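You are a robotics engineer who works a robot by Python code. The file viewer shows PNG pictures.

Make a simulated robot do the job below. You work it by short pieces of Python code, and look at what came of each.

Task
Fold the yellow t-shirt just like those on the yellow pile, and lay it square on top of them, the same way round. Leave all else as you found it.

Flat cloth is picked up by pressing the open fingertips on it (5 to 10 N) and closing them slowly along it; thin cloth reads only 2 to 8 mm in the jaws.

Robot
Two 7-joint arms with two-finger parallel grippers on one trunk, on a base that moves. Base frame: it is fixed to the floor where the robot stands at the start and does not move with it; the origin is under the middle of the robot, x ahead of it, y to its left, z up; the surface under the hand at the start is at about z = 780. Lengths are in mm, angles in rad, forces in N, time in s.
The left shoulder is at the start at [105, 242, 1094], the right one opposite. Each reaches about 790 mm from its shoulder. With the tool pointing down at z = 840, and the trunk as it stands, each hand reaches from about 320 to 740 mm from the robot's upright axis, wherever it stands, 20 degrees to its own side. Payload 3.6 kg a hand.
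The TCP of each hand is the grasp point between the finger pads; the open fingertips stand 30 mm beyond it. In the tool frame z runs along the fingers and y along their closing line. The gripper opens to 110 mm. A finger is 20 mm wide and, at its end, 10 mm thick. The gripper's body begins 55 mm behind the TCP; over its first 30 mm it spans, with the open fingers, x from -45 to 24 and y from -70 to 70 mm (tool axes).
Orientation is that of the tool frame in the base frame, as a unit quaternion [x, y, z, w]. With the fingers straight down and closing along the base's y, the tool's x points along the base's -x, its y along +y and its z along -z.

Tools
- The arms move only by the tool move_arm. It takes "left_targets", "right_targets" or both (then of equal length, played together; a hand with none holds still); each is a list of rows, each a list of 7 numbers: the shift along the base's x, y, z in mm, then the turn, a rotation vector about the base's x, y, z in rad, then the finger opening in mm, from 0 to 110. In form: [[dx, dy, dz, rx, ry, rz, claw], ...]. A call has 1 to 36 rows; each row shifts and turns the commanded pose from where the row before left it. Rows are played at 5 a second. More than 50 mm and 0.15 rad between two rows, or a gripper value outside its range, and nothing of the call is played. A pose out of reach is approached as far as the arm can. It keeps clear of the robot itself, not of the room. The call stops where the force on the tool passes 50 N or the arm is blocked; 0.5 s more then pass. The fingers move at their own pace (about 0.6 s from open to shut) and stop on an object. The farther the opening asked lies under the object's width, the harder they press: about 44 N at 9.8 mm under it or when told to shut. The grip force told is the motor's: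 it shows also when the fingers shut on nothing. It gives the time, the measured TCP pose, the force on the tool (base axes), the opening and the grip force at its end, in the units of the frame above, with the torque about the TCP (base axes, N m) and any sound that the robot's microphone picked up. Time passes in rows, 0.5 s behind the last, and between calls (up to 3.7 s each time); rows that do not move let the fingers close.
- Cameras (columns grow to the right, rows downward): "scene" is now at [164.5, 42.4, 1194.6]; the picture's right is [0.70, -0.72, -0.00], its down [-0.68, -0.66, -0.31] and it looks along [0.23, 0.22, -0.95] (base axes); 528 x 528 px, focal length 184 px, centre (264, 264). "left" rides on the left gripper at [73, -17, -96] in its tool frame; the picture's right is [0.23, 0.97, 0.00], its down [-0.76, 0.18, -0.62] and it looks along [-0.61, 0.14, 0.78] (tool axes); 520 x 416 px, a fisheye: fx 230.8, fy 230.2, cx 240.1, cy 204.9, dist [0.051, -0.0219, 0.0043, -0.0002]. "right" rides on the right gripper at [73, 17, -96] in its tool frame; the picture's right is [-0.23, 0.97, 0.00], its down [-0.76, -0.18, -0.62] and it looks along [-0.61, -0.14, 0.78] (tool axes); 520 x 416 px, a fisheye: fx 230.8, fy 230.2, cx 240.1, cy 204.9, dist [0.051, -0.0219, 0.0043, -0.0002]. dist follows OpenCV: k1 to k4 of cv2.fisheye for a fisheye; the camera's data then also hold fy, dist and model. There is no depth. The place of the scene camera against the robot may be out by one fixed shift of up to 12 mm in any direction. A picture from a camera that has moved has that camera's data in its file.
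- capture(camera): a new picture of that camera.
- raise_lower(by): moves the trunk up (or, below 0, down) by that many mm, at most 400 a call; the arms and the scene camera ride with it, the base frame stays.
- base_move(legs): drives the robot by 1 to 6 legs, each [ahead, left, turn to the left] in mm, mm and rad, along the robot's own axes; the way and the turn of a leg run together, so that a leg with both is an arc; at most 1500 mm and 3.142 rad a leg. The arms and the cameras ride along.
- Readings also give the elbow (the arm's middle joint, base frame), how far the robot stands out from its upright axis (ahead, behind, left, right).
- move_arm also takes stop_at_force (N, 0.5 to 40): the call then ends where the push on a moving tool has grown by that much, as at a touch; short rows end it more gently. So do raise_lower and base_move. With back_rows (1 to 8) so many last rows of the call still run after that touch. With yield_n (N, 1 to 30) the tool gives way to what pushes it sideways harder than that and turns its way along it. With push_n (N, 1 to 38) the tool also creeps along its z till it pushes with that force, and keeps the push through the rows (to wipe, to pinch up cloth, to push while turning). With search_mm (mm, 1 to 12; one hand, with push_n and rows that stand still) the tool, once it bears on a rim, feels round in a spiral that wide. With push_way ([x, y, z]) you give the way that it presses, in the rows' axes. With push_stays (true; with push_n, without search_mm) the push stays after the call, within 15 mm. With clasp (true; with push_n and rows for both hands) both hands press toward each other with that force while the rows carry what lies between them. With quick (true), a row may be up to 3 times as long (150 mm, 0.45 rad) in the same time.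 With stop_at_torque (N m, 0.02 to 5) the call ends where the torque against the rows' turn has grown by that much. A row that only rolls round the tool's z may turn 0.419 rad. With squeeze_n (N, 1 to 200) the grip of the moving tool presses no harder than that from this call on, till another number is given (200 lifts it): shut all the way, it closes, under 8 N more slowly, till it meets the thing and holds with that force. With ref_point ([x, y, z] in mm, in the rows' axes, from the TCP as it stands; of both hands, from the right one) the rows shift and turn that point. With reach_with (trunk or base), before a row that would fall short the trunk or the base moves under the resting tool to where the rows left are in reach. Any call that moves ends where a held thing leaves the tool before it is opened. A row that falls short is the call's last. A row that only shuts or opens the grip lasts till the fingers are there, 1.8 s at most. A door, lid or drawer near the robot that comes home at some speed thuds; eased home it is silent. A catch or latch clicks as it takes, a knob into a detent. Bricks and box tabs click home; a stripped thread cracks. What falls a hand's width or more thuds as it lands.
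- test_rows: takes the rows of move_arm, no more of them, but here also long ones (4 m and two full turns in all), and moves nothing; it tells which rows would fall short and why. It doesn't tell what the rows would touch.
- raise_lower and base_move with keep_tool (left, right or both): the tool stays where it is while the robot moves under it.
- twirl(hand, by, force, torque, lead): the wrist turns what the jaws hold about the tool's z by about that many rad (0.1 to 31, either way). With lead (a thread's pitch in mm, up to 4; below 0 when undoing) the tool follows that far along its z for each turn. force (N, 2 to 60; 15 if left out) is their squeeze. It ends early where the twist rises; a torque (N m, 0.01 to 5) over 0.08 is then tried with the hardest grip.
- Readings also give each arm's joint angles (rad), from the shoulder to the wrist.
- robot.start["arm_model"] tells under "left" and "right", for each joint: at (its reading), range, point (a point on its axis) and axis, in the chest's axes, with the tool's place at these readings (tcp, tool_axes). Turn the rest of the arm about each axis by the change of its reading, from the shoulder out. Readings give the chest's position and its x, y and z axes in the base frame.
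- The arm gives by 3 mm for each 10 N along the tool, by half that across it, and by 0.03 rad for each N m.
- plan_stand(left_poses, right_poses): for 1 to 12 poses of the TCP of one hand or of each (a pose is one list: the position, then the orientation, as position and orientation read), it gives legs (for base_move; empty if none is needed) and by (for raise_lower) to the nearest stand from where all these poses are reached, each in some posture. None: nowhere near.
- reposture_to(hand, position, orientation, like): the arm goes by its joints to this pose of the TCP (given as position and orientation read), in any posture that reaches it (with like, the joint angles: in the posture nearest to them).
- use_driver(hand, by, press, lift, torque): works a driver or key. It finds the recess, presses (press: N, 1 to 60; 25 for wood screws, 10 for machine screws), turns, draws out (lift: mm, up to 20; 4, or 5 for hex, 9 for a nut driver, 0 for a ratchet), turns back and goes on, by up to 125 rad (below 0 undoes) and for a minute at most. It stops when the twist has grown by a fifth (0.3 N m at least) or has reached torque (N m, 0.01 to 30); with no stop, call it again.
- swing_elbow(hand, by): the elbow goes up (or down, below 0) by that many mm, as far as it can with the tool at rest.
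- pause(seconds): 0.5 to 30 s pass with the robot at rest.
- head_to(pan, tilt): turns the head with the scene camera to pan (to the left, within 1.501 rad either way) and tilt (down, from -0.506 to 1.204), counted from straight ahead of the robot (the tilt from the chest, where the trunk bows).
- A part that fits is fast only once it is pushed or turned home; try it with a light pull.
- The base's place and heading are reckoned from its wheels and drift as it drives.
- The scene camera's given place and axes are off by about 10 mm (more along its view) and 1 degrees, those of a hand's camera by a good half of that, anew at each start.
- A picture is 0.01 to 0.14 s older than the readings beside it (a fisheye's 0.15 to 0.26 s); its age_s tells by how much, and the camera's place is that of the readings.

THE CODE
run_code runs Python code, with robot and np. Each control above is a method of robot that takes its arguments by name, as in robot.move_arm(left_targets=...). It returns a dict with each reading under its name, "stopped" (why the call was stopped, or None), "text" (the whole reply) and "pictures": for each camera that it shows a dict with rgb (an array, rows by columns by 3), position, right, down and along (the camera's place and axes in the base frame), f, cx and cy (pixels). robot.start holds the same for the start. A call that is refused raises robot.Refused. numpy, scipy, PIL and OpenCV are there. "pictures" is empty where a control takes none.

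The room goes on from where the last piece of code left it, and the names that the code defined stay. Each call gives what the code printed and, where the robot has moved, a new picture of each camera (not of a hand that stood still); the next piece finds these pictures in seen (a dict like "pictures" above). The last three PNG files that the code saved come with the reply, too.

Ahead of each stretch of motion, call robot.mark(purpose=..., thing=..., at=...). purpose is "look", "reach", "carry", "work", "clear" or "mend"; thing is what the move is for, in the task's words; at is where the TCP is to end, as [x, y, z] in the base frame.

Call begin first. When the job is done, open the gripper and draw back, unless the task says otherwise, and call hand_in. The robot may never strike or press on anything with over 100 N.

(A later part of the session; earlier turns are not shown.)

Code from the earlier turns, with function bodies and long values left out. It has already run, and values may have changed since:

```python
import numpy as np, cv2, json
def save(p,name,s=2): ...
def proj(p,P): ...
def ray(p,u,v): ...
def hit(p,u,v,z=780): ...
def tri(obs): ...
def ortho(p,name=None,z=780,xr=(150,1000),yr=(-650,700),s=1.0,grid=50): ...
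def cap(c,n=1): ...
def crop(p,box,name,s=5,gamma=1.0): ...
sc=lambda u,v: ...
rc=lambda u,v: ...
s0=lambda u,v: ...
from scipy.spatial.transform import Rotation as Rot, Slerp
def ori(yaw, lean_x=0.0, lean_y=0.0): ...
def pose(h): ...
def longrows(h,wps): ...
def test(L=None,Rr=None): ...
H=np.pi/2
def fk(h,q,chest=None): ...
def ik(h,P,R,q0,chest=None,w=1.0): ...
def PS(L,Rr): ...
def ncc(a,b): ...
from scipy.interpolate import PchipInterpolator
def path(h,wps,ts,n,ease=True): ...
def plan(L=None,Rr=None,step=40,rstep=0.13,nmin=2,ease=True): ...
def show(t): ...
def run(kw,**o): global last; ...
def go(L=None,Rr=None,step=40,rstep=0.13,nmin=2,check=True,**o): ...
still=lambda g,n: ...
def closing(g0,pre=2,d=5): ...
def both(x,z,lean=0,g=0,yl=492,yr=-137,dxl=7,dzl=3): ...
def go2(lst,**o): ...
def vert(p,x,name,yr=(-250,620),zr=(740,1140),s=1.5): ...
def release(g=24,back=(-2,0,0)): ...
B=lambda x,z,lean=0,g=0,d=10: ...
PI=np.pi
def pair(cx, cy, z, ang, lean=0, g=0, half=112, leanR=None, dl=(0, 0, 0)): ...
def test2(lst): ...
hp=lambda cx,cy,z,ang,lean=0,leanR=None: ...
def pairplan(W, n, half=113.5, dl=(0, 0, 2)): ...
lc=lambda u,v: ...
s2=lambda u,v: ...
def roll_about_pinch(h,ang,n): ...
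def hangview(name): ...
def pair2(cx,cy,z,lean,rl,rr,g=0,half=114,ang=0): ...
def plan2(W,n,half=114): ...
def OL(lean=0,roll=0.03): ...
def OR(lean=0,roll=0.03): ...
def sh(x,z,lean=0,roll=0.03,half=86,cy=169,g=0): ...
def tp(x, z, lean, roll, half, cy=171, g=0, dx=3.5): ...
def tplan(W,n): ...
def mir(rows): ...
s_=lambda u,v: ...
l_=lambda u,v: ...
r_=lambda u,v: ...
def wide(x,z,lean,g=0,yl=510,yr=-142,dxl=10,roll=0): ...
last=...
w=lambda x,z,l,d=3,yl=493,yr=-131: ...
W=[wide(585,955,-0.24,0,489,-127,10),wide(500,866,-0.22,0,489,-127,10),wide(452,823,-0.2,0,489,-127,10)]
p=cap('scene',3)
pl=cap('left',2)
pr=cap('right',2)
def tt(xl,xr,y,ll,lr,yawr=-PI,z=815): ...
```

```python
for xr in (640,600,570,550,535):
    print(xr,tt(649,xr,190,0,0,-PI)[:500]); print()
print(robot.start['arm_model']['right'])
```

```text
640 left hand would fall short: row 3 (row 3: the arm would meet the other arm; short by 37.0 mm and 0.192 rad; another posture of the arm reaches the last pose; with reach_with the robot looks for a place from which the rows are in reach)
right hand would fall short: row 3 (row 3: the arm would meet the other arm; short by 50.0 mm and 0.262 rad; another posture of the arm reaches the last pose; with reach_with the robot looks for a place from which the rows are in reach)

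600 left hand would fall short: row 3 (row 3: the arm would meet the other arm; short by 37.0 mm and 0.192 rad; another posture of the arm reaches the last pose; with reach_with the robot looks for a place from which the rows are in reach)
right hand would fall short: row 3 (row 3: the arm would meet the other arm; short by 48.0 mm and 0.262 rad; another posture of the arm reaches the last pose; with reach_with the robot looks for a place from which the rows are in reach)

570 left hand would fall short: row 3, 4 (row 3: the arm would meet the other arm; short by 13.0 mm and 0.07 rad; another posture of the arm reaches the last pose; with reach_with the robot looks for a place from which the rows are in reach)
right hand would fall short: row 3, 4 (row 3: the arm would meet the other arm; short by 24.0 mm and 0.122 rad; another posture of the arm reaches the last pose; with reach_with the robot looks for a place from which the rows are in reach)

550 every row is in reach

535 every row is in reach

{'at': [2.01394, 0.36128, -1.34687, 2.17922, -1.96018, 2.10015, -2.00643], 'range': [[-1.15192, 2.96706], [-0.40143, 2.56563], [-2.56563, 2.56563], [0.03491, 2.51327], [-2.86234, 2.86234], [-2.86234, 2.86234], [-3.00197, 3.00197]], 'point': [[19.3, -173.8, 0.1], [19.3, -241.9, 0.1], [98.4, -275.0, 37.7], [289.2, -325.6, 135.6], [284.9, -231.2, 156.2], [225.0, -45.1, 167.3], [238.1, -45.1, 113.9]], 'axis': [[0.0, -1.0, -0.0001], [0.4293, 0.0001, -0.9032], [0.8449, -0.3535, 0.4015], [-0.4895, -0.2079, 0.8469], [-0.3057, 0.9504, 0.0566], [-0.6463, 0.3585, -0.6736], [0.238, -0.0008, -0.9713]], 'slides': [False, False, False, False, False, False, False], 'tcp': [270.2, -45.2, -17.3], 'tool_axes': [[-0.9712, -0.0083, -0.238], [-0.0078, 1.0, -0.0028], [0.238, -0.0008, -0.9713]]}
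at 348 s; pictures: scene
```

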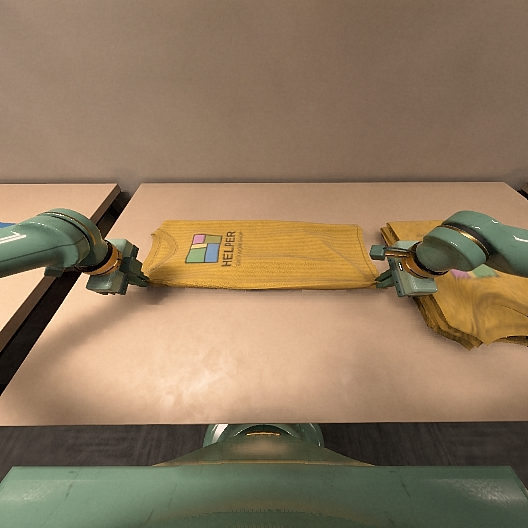

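```python
def pr3(cx,cy,z,ang,lean,g=0,half=65,flip=False,rollR=0.0,rollL=0.0):
    # ang 0: left far; lean>0: wrists toward hem side; roll>0: wrist leans outward
    Rz=Rot.from_rotvec([0,0,ang]); c=np.array([cx,cy,z],float); out=[]
    for s,yaw,ro in ((1,-PI,rollL),(-1,0 if flip else -PI,rollR)):
        R0=Rot.from_rotvec([lean,0,0])
        Q=Rz*R0*Rot.from_rotvec([0,s*ro,0])*ori(yaw)
        tip=c+Rz.apply([s*half,0,0])+(Rz*R0).apply([0,0,-25])
        out.append((tip-Q.apply([0,0,25]),Q,g))
    return tuple(out)
def seq(flip,rollR):
    S=[(((480,470,900),ori(-H,0),40),((470,-110,900),ori(-H,0),40)),
       (((640,330,900),ori(-2.4,0),60),((500,40,900),ori(-0.8 if flip else -2.4,-rollR),60))]
    for v in [(584,190,880,0,0),(584,190,815,0,0),(575,215,950,0.2,0),(540,215,1100,0.7,-0.2),(500,190,1200,1.25,-0.4),(477,178,1228,H,-0.45),(560,178,1100,H,-0.45),(660,178,980,H,-0.4),(730,178,880,H,-0.4)]:
        S.append(pr3(*v,flip=flip,rollR=rollR))
    return S
for flip,ro in ((False,0.3),(True,0.0),(True,0.15)):
    print(flip,ro,test2(seq(flip,ro))[:900]); print()
a,b=pr3(477,178,1228,H,-0.45); print(a[0],a[1].apply([0,0,1]),b[0])
```

```text
False 0.3 every row is in reach

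True 0.0 left hand would fall short: row 7, 8, 9, 10, 11 (row 7: the arm would meet the other arm; short by 61.0 mm and 0.279 rad; another posture of the arm reaches the last pose; with reach_with the robot looks for a place from which the rows are in reach)
right hand would fall short: row 6, 7, 8, 9, 10, 11 (row 6: joint 7 at its end (1 is at the shoulder); short by 38.0 mm and 0.14 rad; another posture of the arm reaches the last pose; with reach_with the robot looks for a place from which the rows are in reach)

True 0.15 left hand would fall short: row 8, 9 (row 8: the arm would meet the other arm; short by 43.0 mm and 0.262 rad; another posture of the arm reaches the last pose; with reach_with the robot looks for a place from which the rows are in reach)
right hand would fall short: row 6, 7, 8, 9, 10, 11 (row 6: joint 7 at its end (1 is at the shoulder); short by 4.0 mm and 0.017 rad; another posture of the arm reaches the last pose; with reach_with the robot looks for a place from which the rows are in reach)

[ 477.  243. 1228.] [ 4.34965534e-01 -8.32667268e-17 -9.00447102e-01] [ 477.  113. 1228.]
at 348 s; pictures: scene
```

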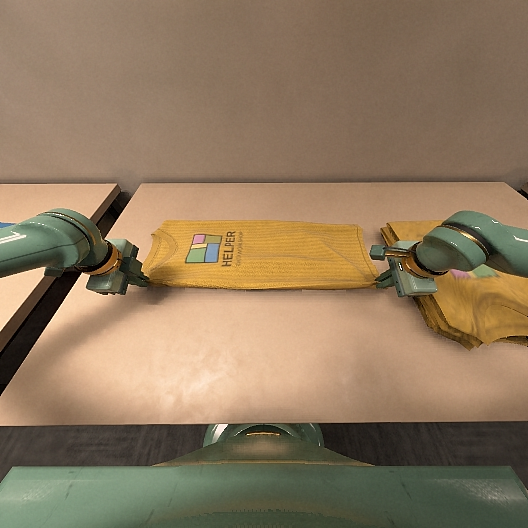

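```python
robot.mark(purpose='clear',thing='yellow t-shirt, near side fold',at=[456,489,854])
rows=release(24,(-3,0,0))
run(dict(left_targets=rows,right_targets=rows))
p=cap('scene',3); ortho(p,'o.png',z=787,xr=(250,850),yr=(-300,700),s=1.2)
pl=cap('left',2); pr=cap('right',2)
ortho(pl,'ol.png',z=787,xr=(300,800),yr=(250,650),s=2); ortho(pr,'or.png',z=787,xr=(300,800),yr=(-250,150),s=2)
```

```text
t 349.1 stopped: None
left [455.9, 489.0, 854.3] F [-0.4, -0.3, -0.4] open 24.1 grip 0.1 q [1.539, 1.281, -1.459, 2.238, 1.751, -1.667, -0.079]
right [446.6, -127.2, 851.1] F [-0.1, 0.3, 0.4] open 24.1 grip 0.0 q [1.721, 1.262, -1.679, 2.271, -2.363, 1.588, -0.995]
  * left joints allow a turn about the tool's z of: [2.793, -2.967]
  * right joints allow a turn about the tool's z of: [4.363, -2.094]
at 349 s; pictures: scene, right, left, o.png, ol.png, or.png
```

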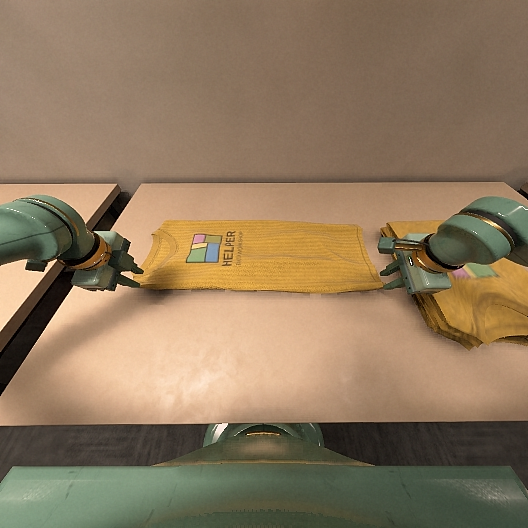

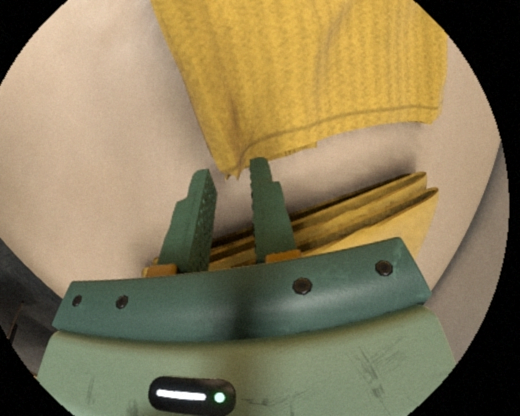

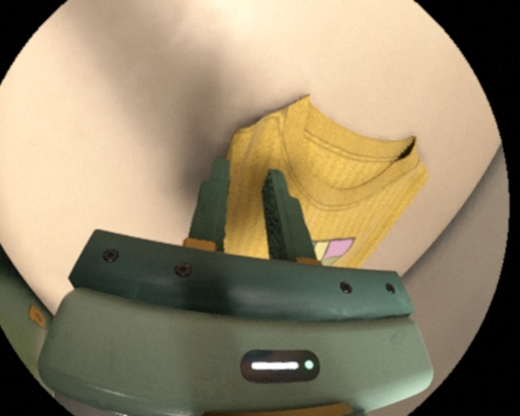

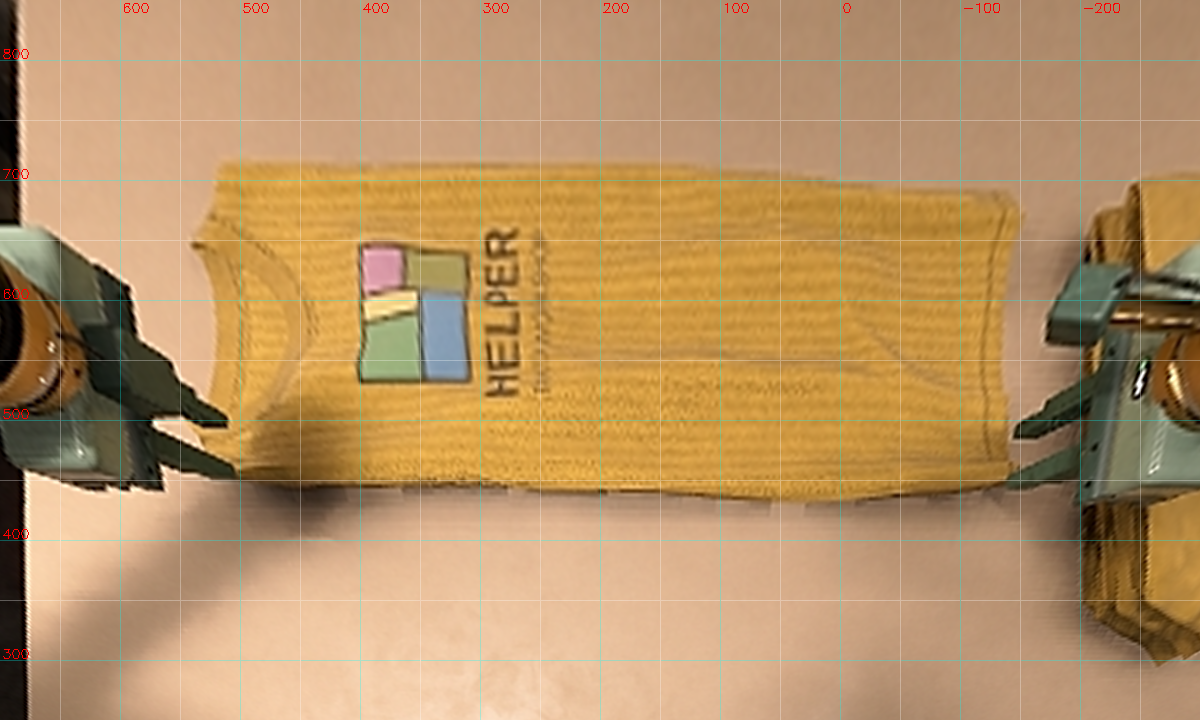

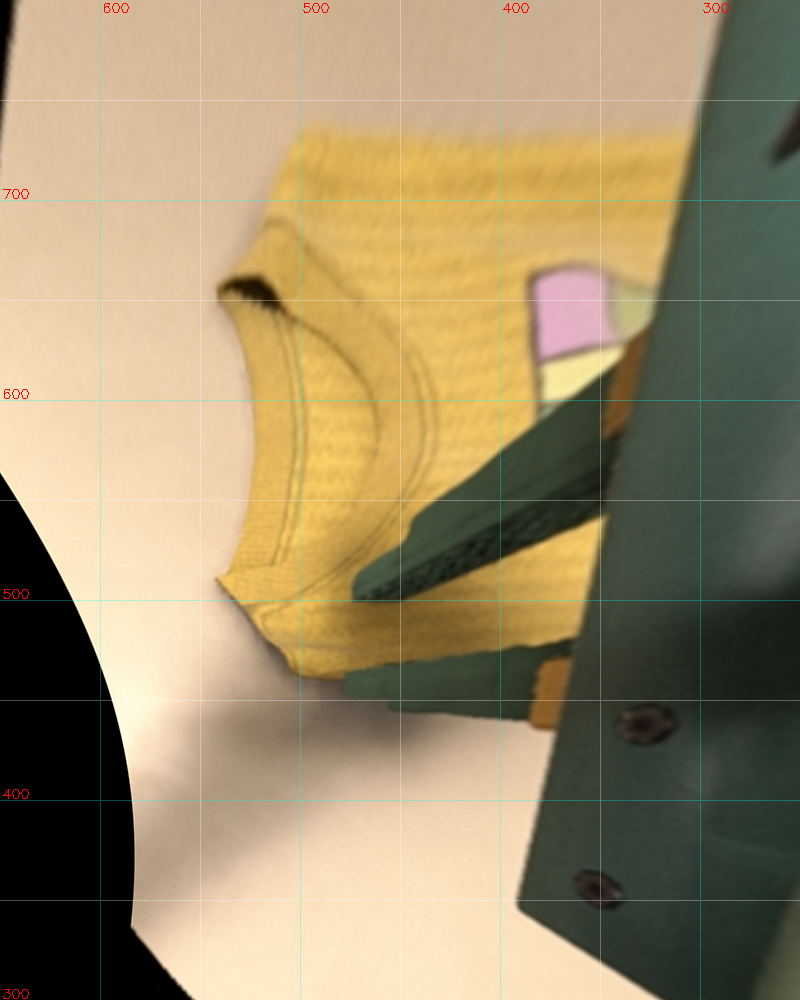

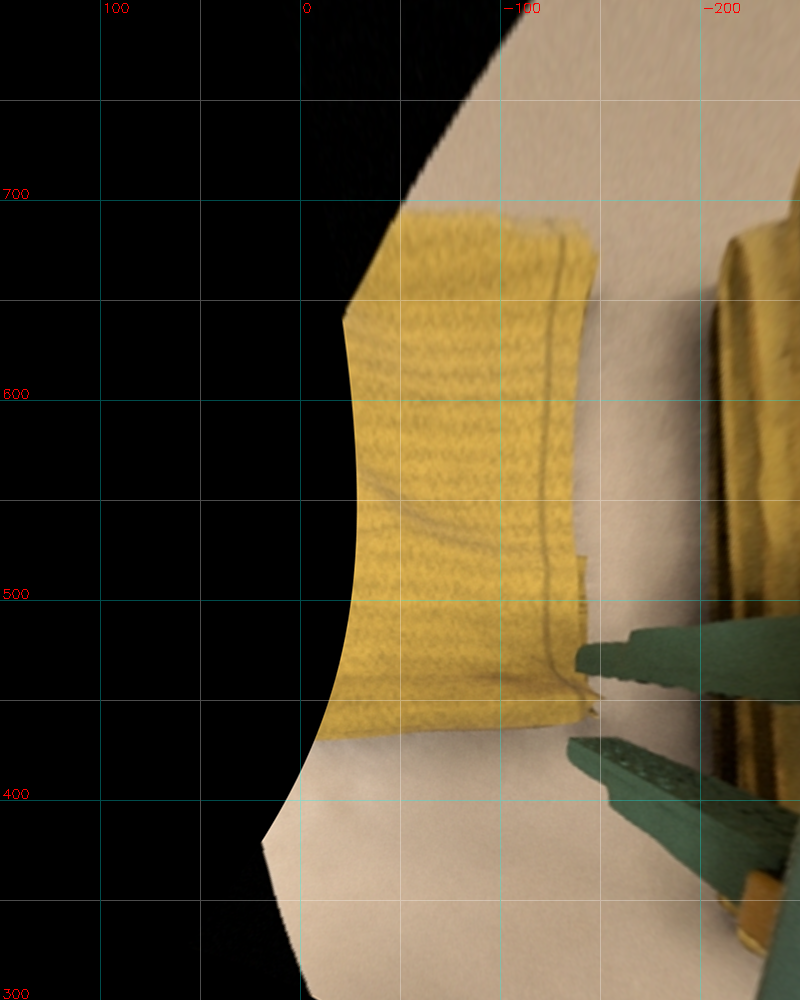

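```python
RO=0.25
L=[((500,450,885),ori(-1.9,-0.15),40),((610,300,890),ori(-2.7,-0.03),58),((653,186,868),ori(-PI,0),60)]
Rr=[((455,-85,885),ori(-1.9,-0.2),40),((490,70,890),ori(-2.7,-0.24),58),((516,186,866),ori(-PI,-RO),60)]
print(test(L+[((653,186,812),ori(-PI,0),60)],Rr+[((516,186,812),ori(-PI,-RO),60)]))
robot.mark(purpose='reach',thing='yellow t-shirt, cross fold line',at=[653,186,868])
go(L,Rr,step=35)
p=cap('scene',3); save(p,'s.png',2)
pl=cap('left',2); pr=cap('right',2)
ortho(pl,'ol.png',z=789,xr=(400,800),yr=(-150,550),s=1.5); ortho(pr,'or.png',z=789,xr=(400,800),yr=(-150,550),s=1.5)
```

```text
every row is in reach
t 352.3 stopped: None
left [652.3, 186.0, 867.9] F [-0.3, 0.1, -0.1] open 59.2 grip 0.2 q [1.662, -0.103, -1.316, 0.644, 1.918, -1.979, -1.77]
right [515.3, 185.9, 865.8] F [-0.4, -0.2, 0.7] open 59.9 grip 0.0 q [1.688, 0.197, -1.567, 1.707, -2.534, 1.878, 0.908]
  * left joints allow a turn about the tool's z of: [1.222, -4.887]
  * right joints allow a turn about the tool's z of: [2.269, -4.189]
at 352 s; pictures: scene, right, left, s.png, ol.png, or.png
```

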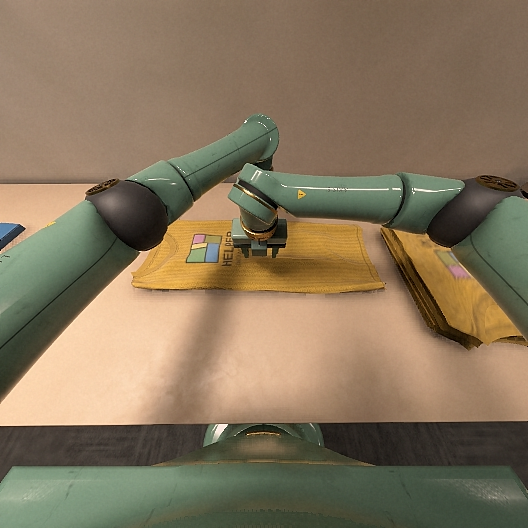

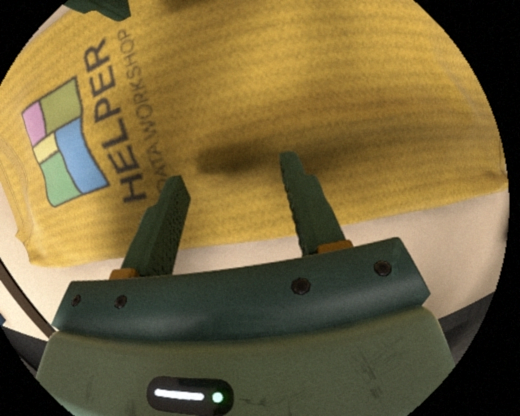

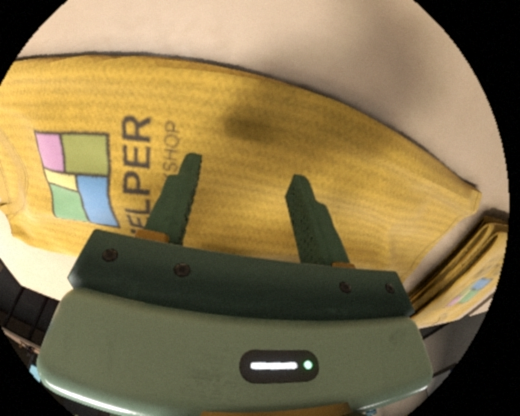

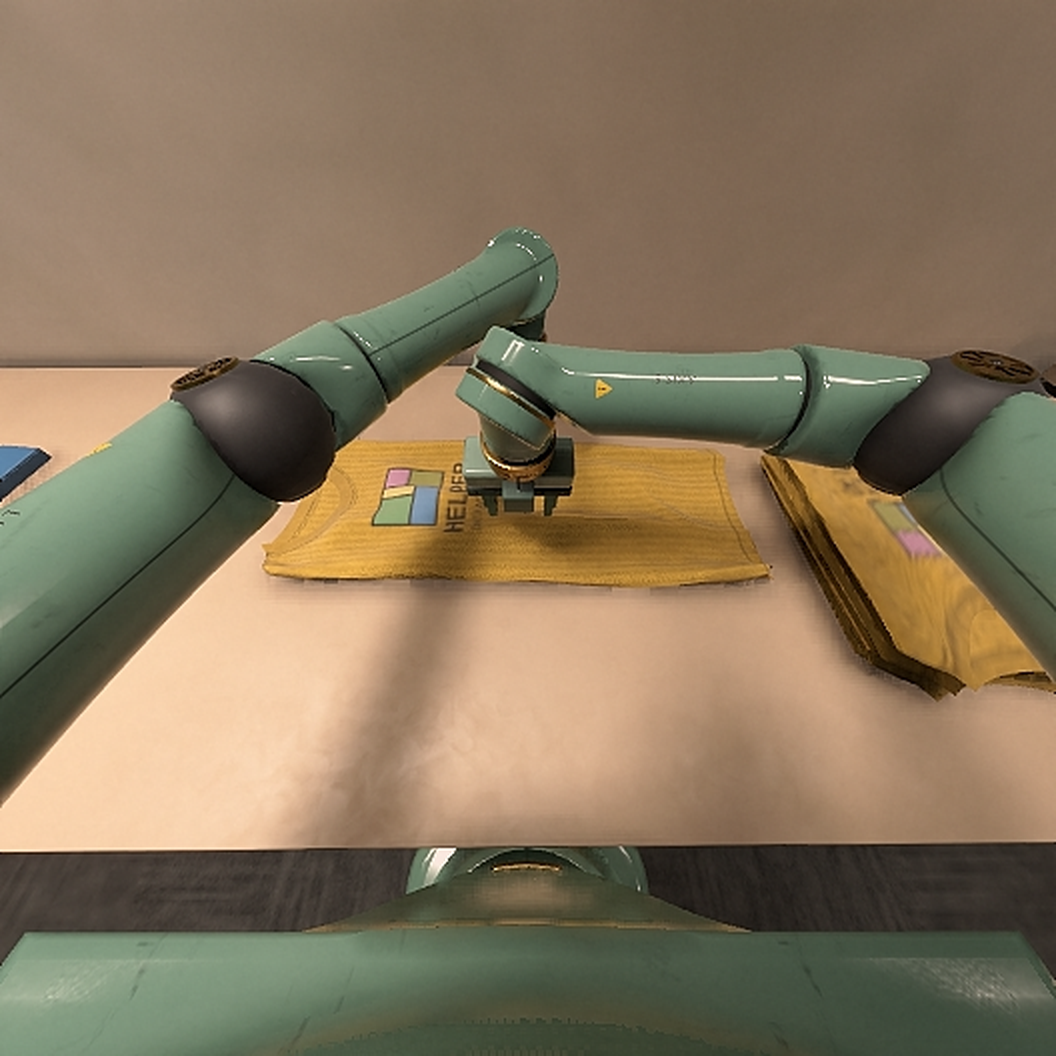

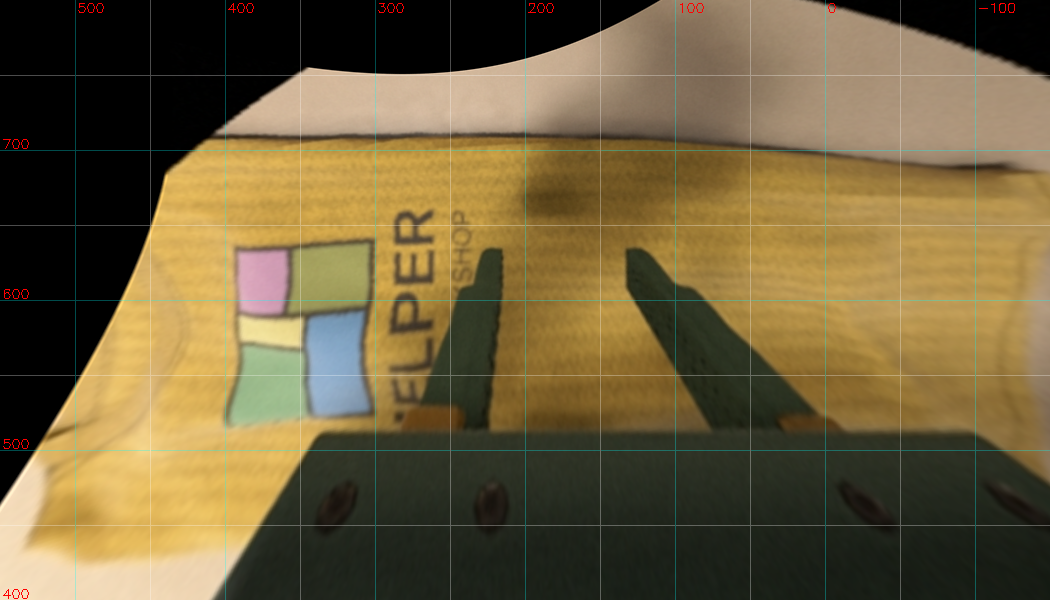

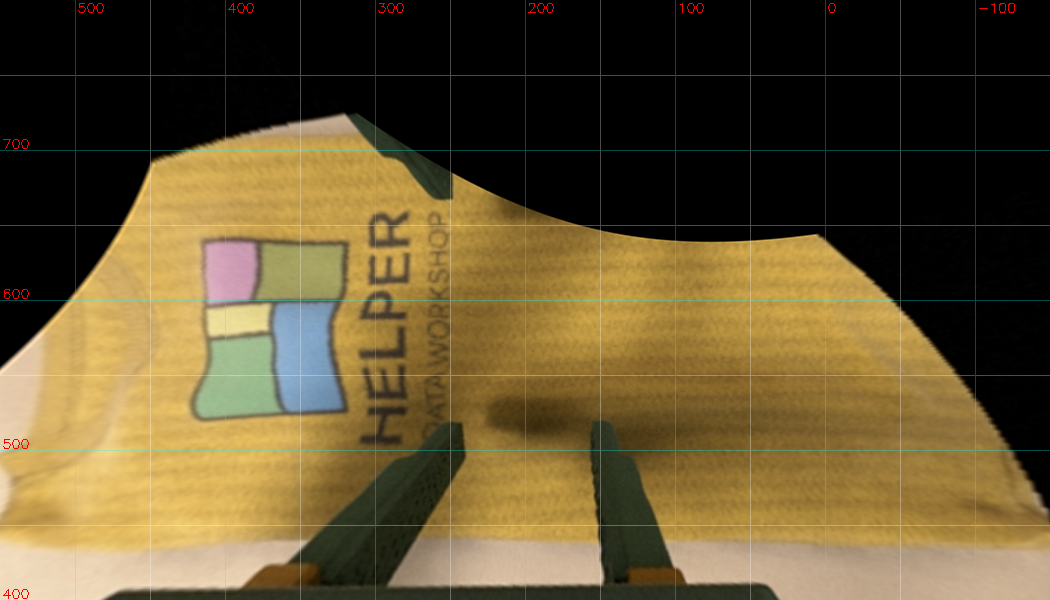

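```python
RO=0.29
robot.mark(purpose='reach',thing='yellow t-shirt, cross fold line',at=[648,186,815])
go([((648,186,822),ori(-PI,0),60)],[((514,187,821),ori(-PI,-RO),60)],step=25)
run(dict(left_targets=still(60,7),right_targets=still(60,7)),push_n=8,push_way=[0,0,-1])
```

```text
t 353.2 stopped: None
left [647.6, 186.2, 821.6] F [-0.4, -0.3, -0.3] open 59.2 grip 0.0 q [1.58, -0.079, -1.344, 0.689, 1.822, -1.861, -1.794]
right [513.8, 186.6, 821.9] F [0.0, 0.3, 1.2] open 59.9 grip 0.0 q [1.663, 0.188, -1.689, 1.709, -2.56, 1.733, 1.04]
  * left joints allow a turn about the tool's z of: [1.222, -4.887]
  * right joints allow a turn about the tool's z of: [2.094, -4.363]
t 355.0 stopped: None
left [648.0, 186.1, 814.7] F [-1.0, 0.5, 7.9] open 59.2 grip 0.4 q [1.569, -0.091, -1.344, 0.66, 1.803, -1.838, -1.82]
right [513.8, 186.9, 814.8] F [-0.3, 1.2, 6.5] open 59.9 grip 0.0 q [1.648, 0.187, -1.695, 1.7, -2.573, 1.717, 1.044]
  * left joints allow a turn about the tool's z of: [1.047, -4.887]
  * right joints allow a turn about the tool's z of: [2.094, -4.538]
at 355 s; pictures: scene, right, left
```

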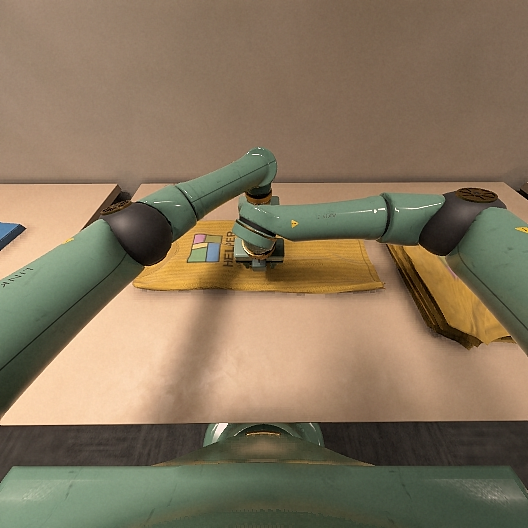

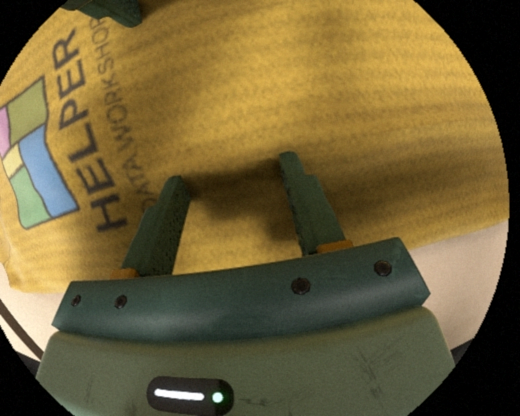

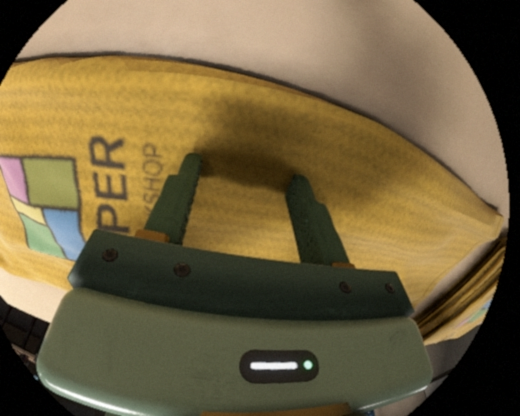

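```python
rows=[[0,0,0,0,0,0,g] for g in (52,44,36,28,20,12,0)]
run(dict(left_targets=rows,right_targets=rows),push_n=8,push_way=[0,0,-1])
p=cap('scene',3); ortho(p,'o.png',z=787,xr=(250,850),yr=(-300,700),s=1.2)
pl=cap('left',2); pr=cap('right',2); save(pl,'l.png',2); save(pr,'r.png',2)
```

```text
t 366.7 stopped: None
left [648.2, 185.3, 814.5] F [-1.1, 0.3, 7.7] open 7.0 grip 16.7 q [1.569, -0.101, -1.333, 0.635, 1.805, -1.843, -1.833]
right [513.2, 187.0, 814.7] F [0.0, -0.7, 7.8] open 7.0 grip 16.7 q [1.649, 0.185, -1.698, 1.703, -2.58, 1.721, 1.049]
  * left joints allow a turn about the tool's z of: [1.047, -4.887]
  * right joints allow a turn about the tool's z of: [2.094, -4.538]
at 367 s; pictures: scene, right, left, o.png, l.png, r.png
```

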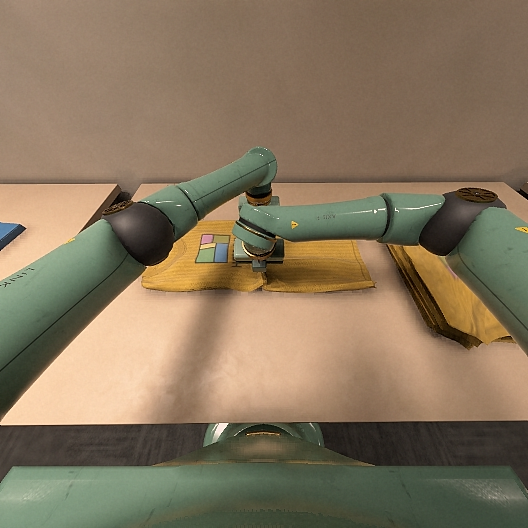

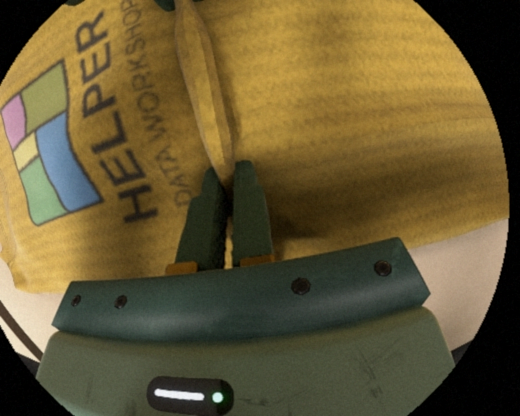

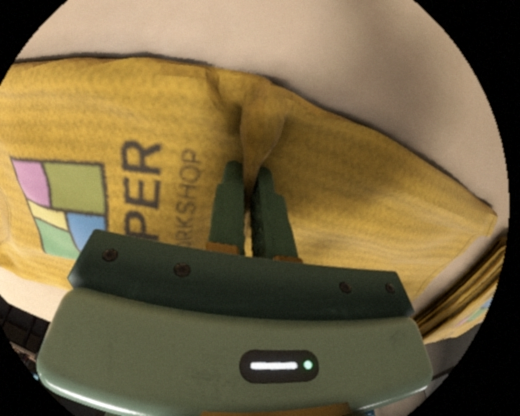

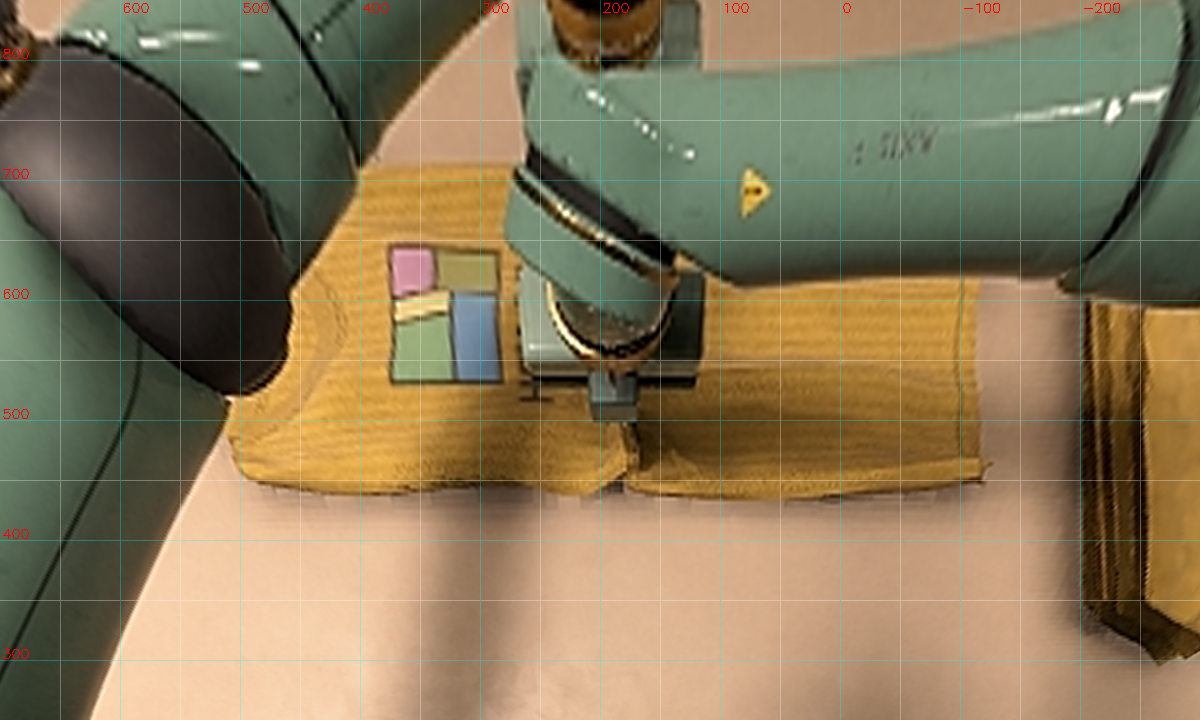

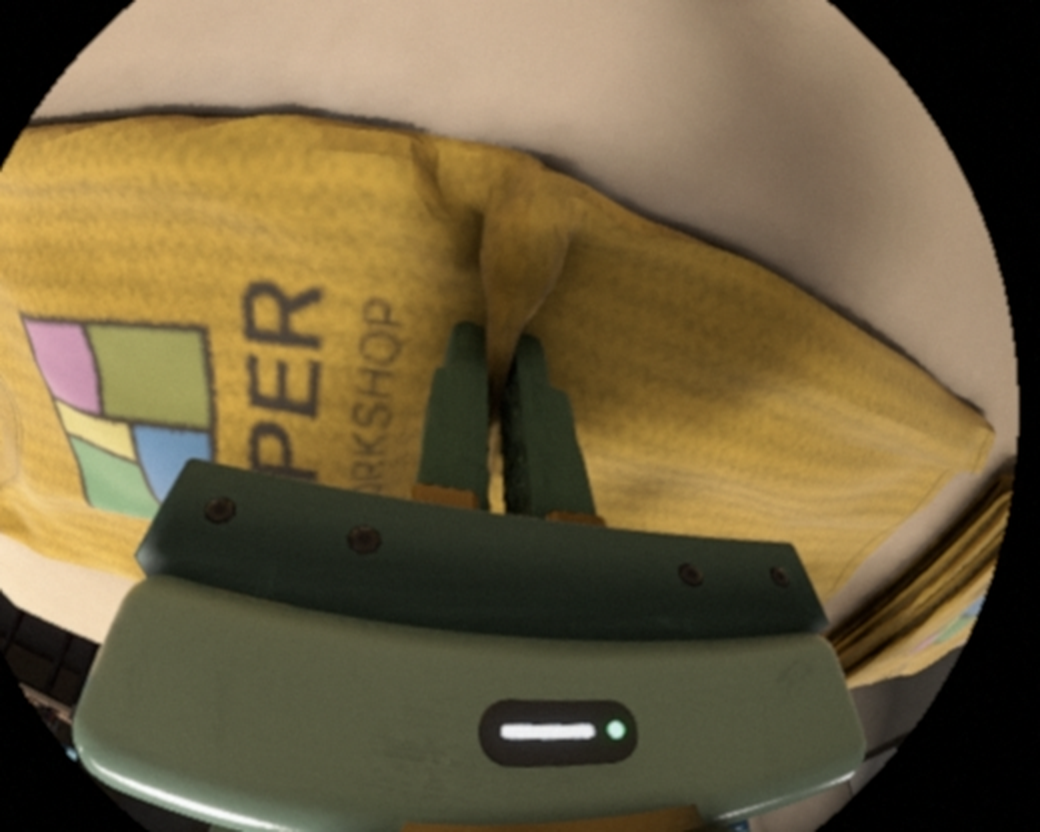

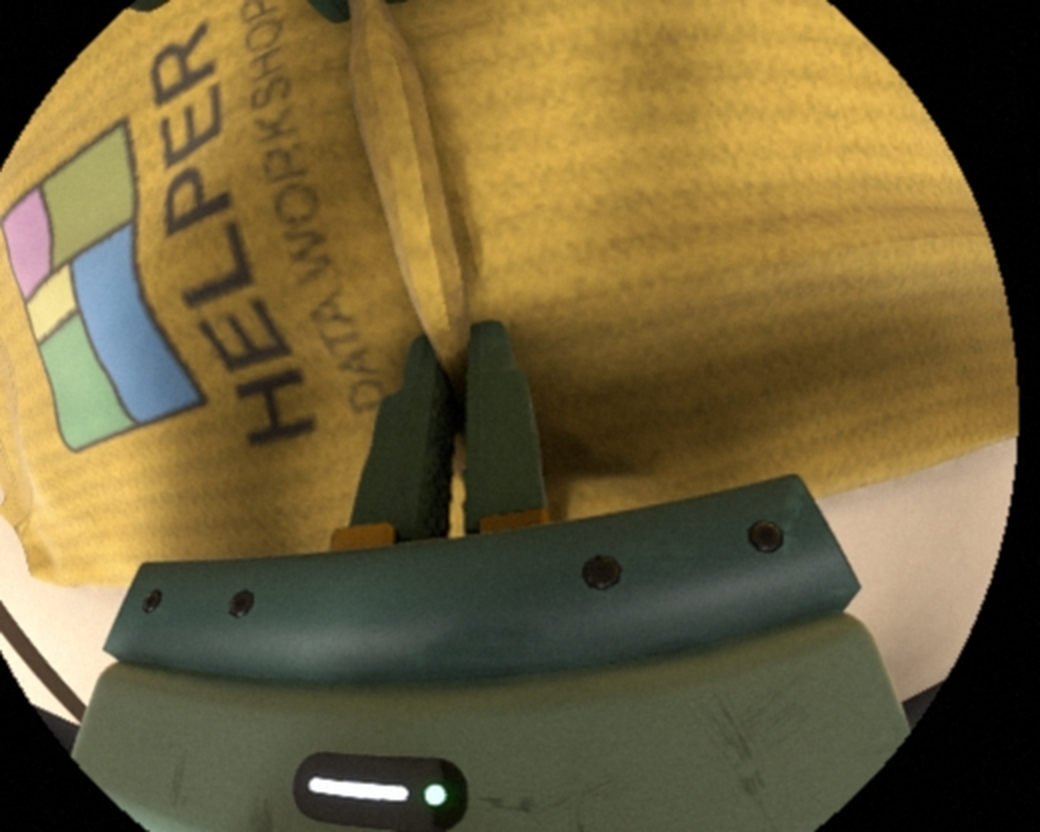

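```python
def plan3(W,n,half=64.5):
    # rows: cx,cy,z,ang,lean,rollL,rollR
    W=np.array(W,float); d=np.maximum(np.linalg.norm(np.diff(W[:,:3],axis=0),axis=1)/22,np.abs(np.diff(W[:,3]))/0.085)
    d=np.maximum(d,0.3)
    ts=np.r_[0,np.cumsum(d)]/d.sum(); u=np.arange(1,n+1)/n; u=np.clip(0.5*u+0.5*(3*u**2-2*u**3),0,1)
    V=PchipInterpolator(ts,W)(u)
    pts=[pr3(v[0],v[1],v[2],v[3],v[4],0,half,False,v[6],v[5]) for v in V]
    return dict(left_targets=longrows('left',[a for a,b in pts]),right_targets=longrows('right',[b for a,b in pts]))
W=[(584,186,815,0,0,0,RO),(579,192,900,0.01,0,0,RO),(566,200,1020,0.08,-0.02,0,RO),(542,203,1130,0.4,-0.14,0,RO),(508,193,1205,1.05,-0.33,0,RO),(480,178,1228,H,-0.45,0,RO)]
kw=plan3(W,34)
for k,v in kw.items():
    v=np.array(v); print(k,np.linalg.norm(v[:,:3],axis=1).max(),np.linalg.norm(v[:,3:6],axis=1).max(),v[0].round(2))
t=robot.test_rows(**kw)['text']; print(t)
if 'every row' in t:
    robot.mark(purpose='work',thing='yellow t-shirt, fold in half',at=[480,243,1228])
    run(kw)
    p=cap('scene',3); save(p,'s.png',2)
    pl=cap('left',2); pr=cap('right',2); save(pl,'l.png',2); save(pr,'r.png',2)
```

```text
left_targets 25.56320824563611 0.09219256698082093 [-1.100e-01  1.430e+00  1.041e+01  1.000e-02  0.000e+00 -1.000e-02
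  0.000e+00]
right_targets 25.053368767447456 0.09219256698082089 [-1.26 -0.3   9.17 -0.    0.01 -0.    0.  ]
every row is in reach
t 374.0 stopped: None
left [479.7, 242.7, 1223.3] F [-0.3, -1.7, -1.3] open 6.7 grip 15.6 q [2.684, 0.393, -1.646, 1.66, 2.628, -1.993, 0.356]
right [482.0, 105.8, 1223.5] F [-0.4, 1.8, 0.1] open 6.7 grip 15.1 q [2.449, 0.536, -1.367, 1.752, -1.873, 1.892, -0.908]
  * left joints allow a turn about the tool's z of: [4.014, -2.967]
  * right joints allow a turn about the tool's z of: [4.363, -2.094]
at 375 s; pictures: scene, right, left, s.png, l.png, r.png
```

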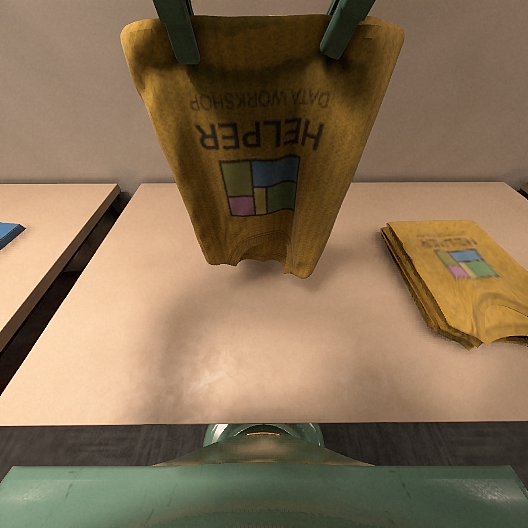

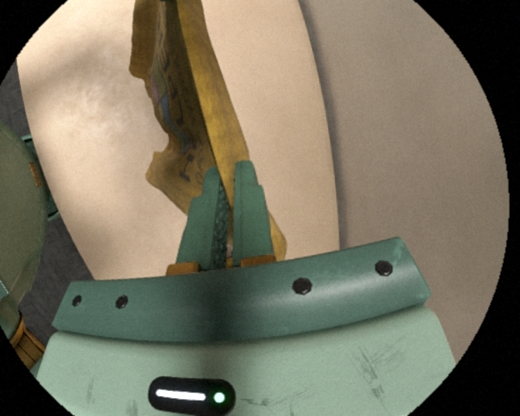

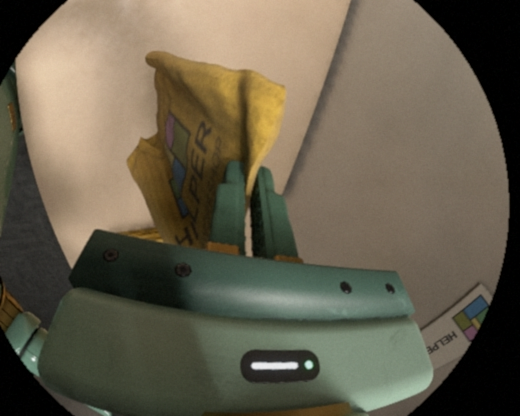

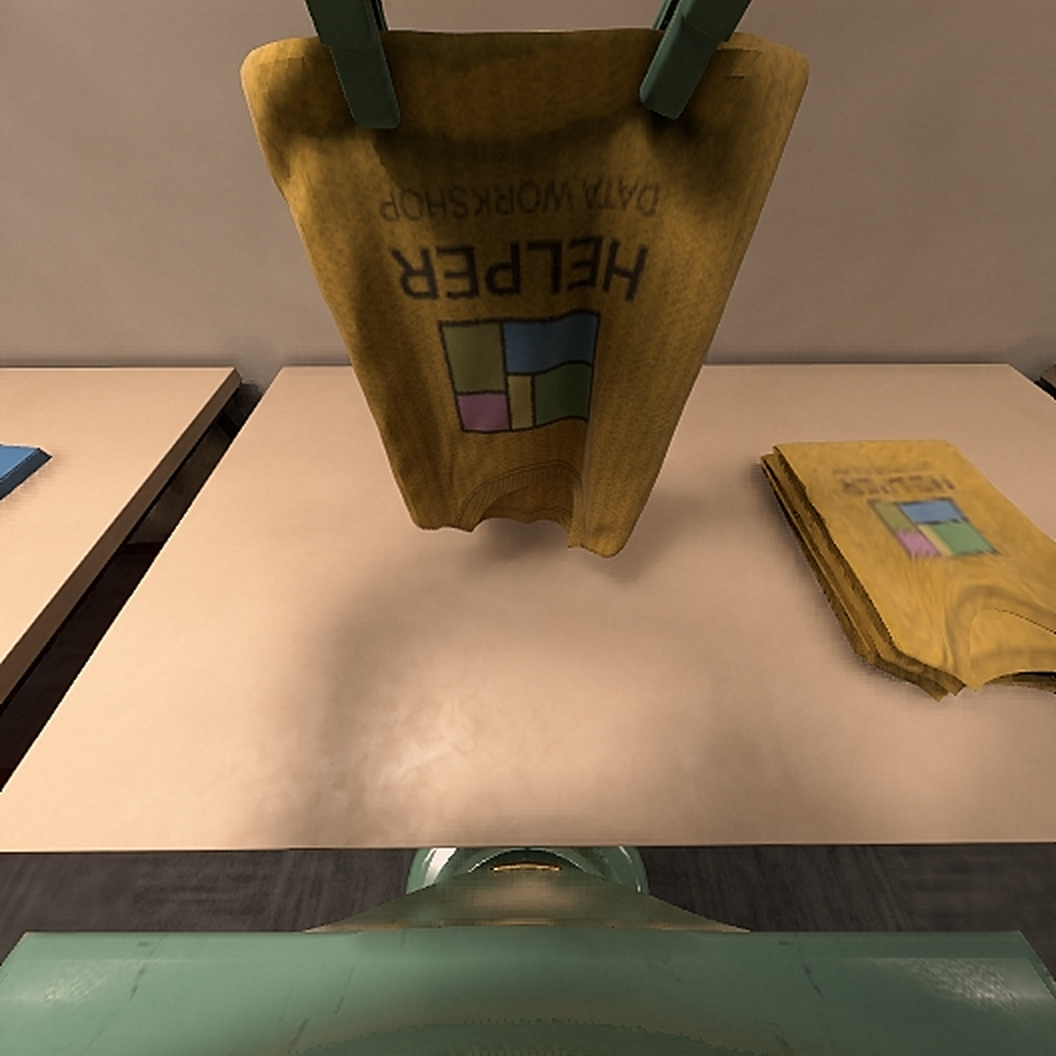

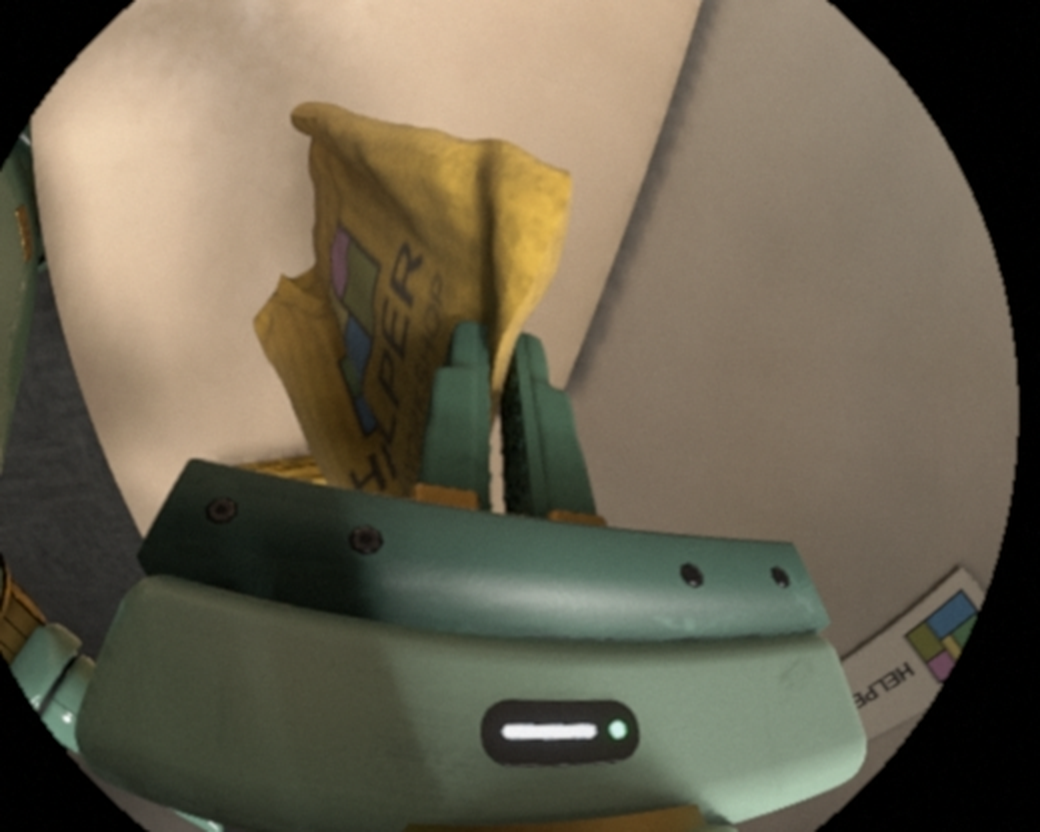

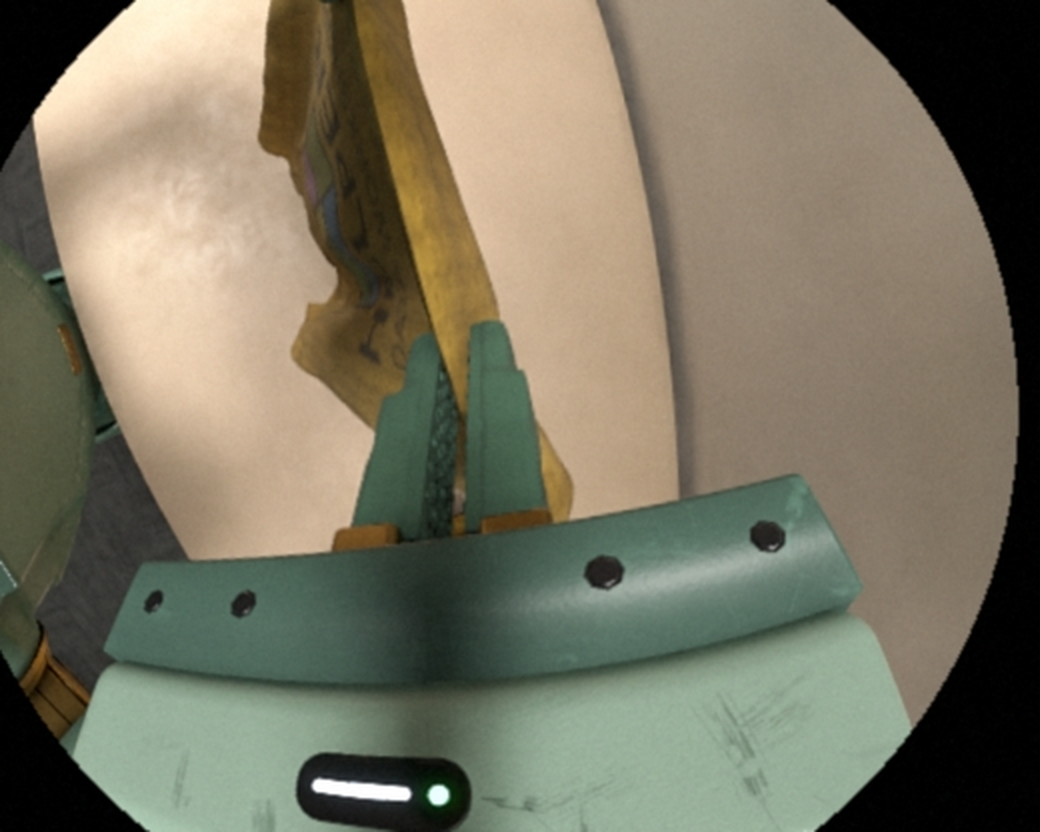

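```python
vert(p,480,'v.png',(-20,380),(800,1260),2)
crop(p,(170,150,370,300),'c.png',5,0.6)
crop(pl,(110,40,300,250),'cl.png',5,0.7)
print('left shoulder',tri([(p,418/2,528/2),(pl,297/2,112/2)]))
print('right shoulder',tri([(p,612/2,556/2),(pl,255/2,322/2)]), tri([(p,612/2,556/2),(pr,294/2,355/2)]))
print('right collar tip',tri([(p,569/2,546/2),(pl,282/2,276/2)]), tri([(p,569/2,546/2),(pr,308/2,304/2)]))
print('left collar tip',tri([(p,470/2,532/2),(pr,262/2,145/2)]))
```

```text
left shoulder (array([457.18182795, 286.67486069, 890.98730164]), [9.495927265366479, 9.496297899566668])
right shoulder (array([430.13851167,  76.87934444, 872.32357316]), [6.457555661990167, 6.457684494571537]) (array([419.59097393,  84.74397036, 882.5175998 ]), [0.7611660720953556, 0.760556758698191])
right collar tip (array([458.41836683, 118.76051026, 851.19324181]), [8.426663719269397, 8.426882432471109]) (array([446.99515344, 125.94710175, 859.64113454]), [1.1256887711284773, 1.125162442849361])
left collar tip (array([441.42150844, 254.7695965 , 907.07062377]), [20.930519768346425, 20.929958097540812])
at 375 s; pictures: v.png, c.png, cl.png
```

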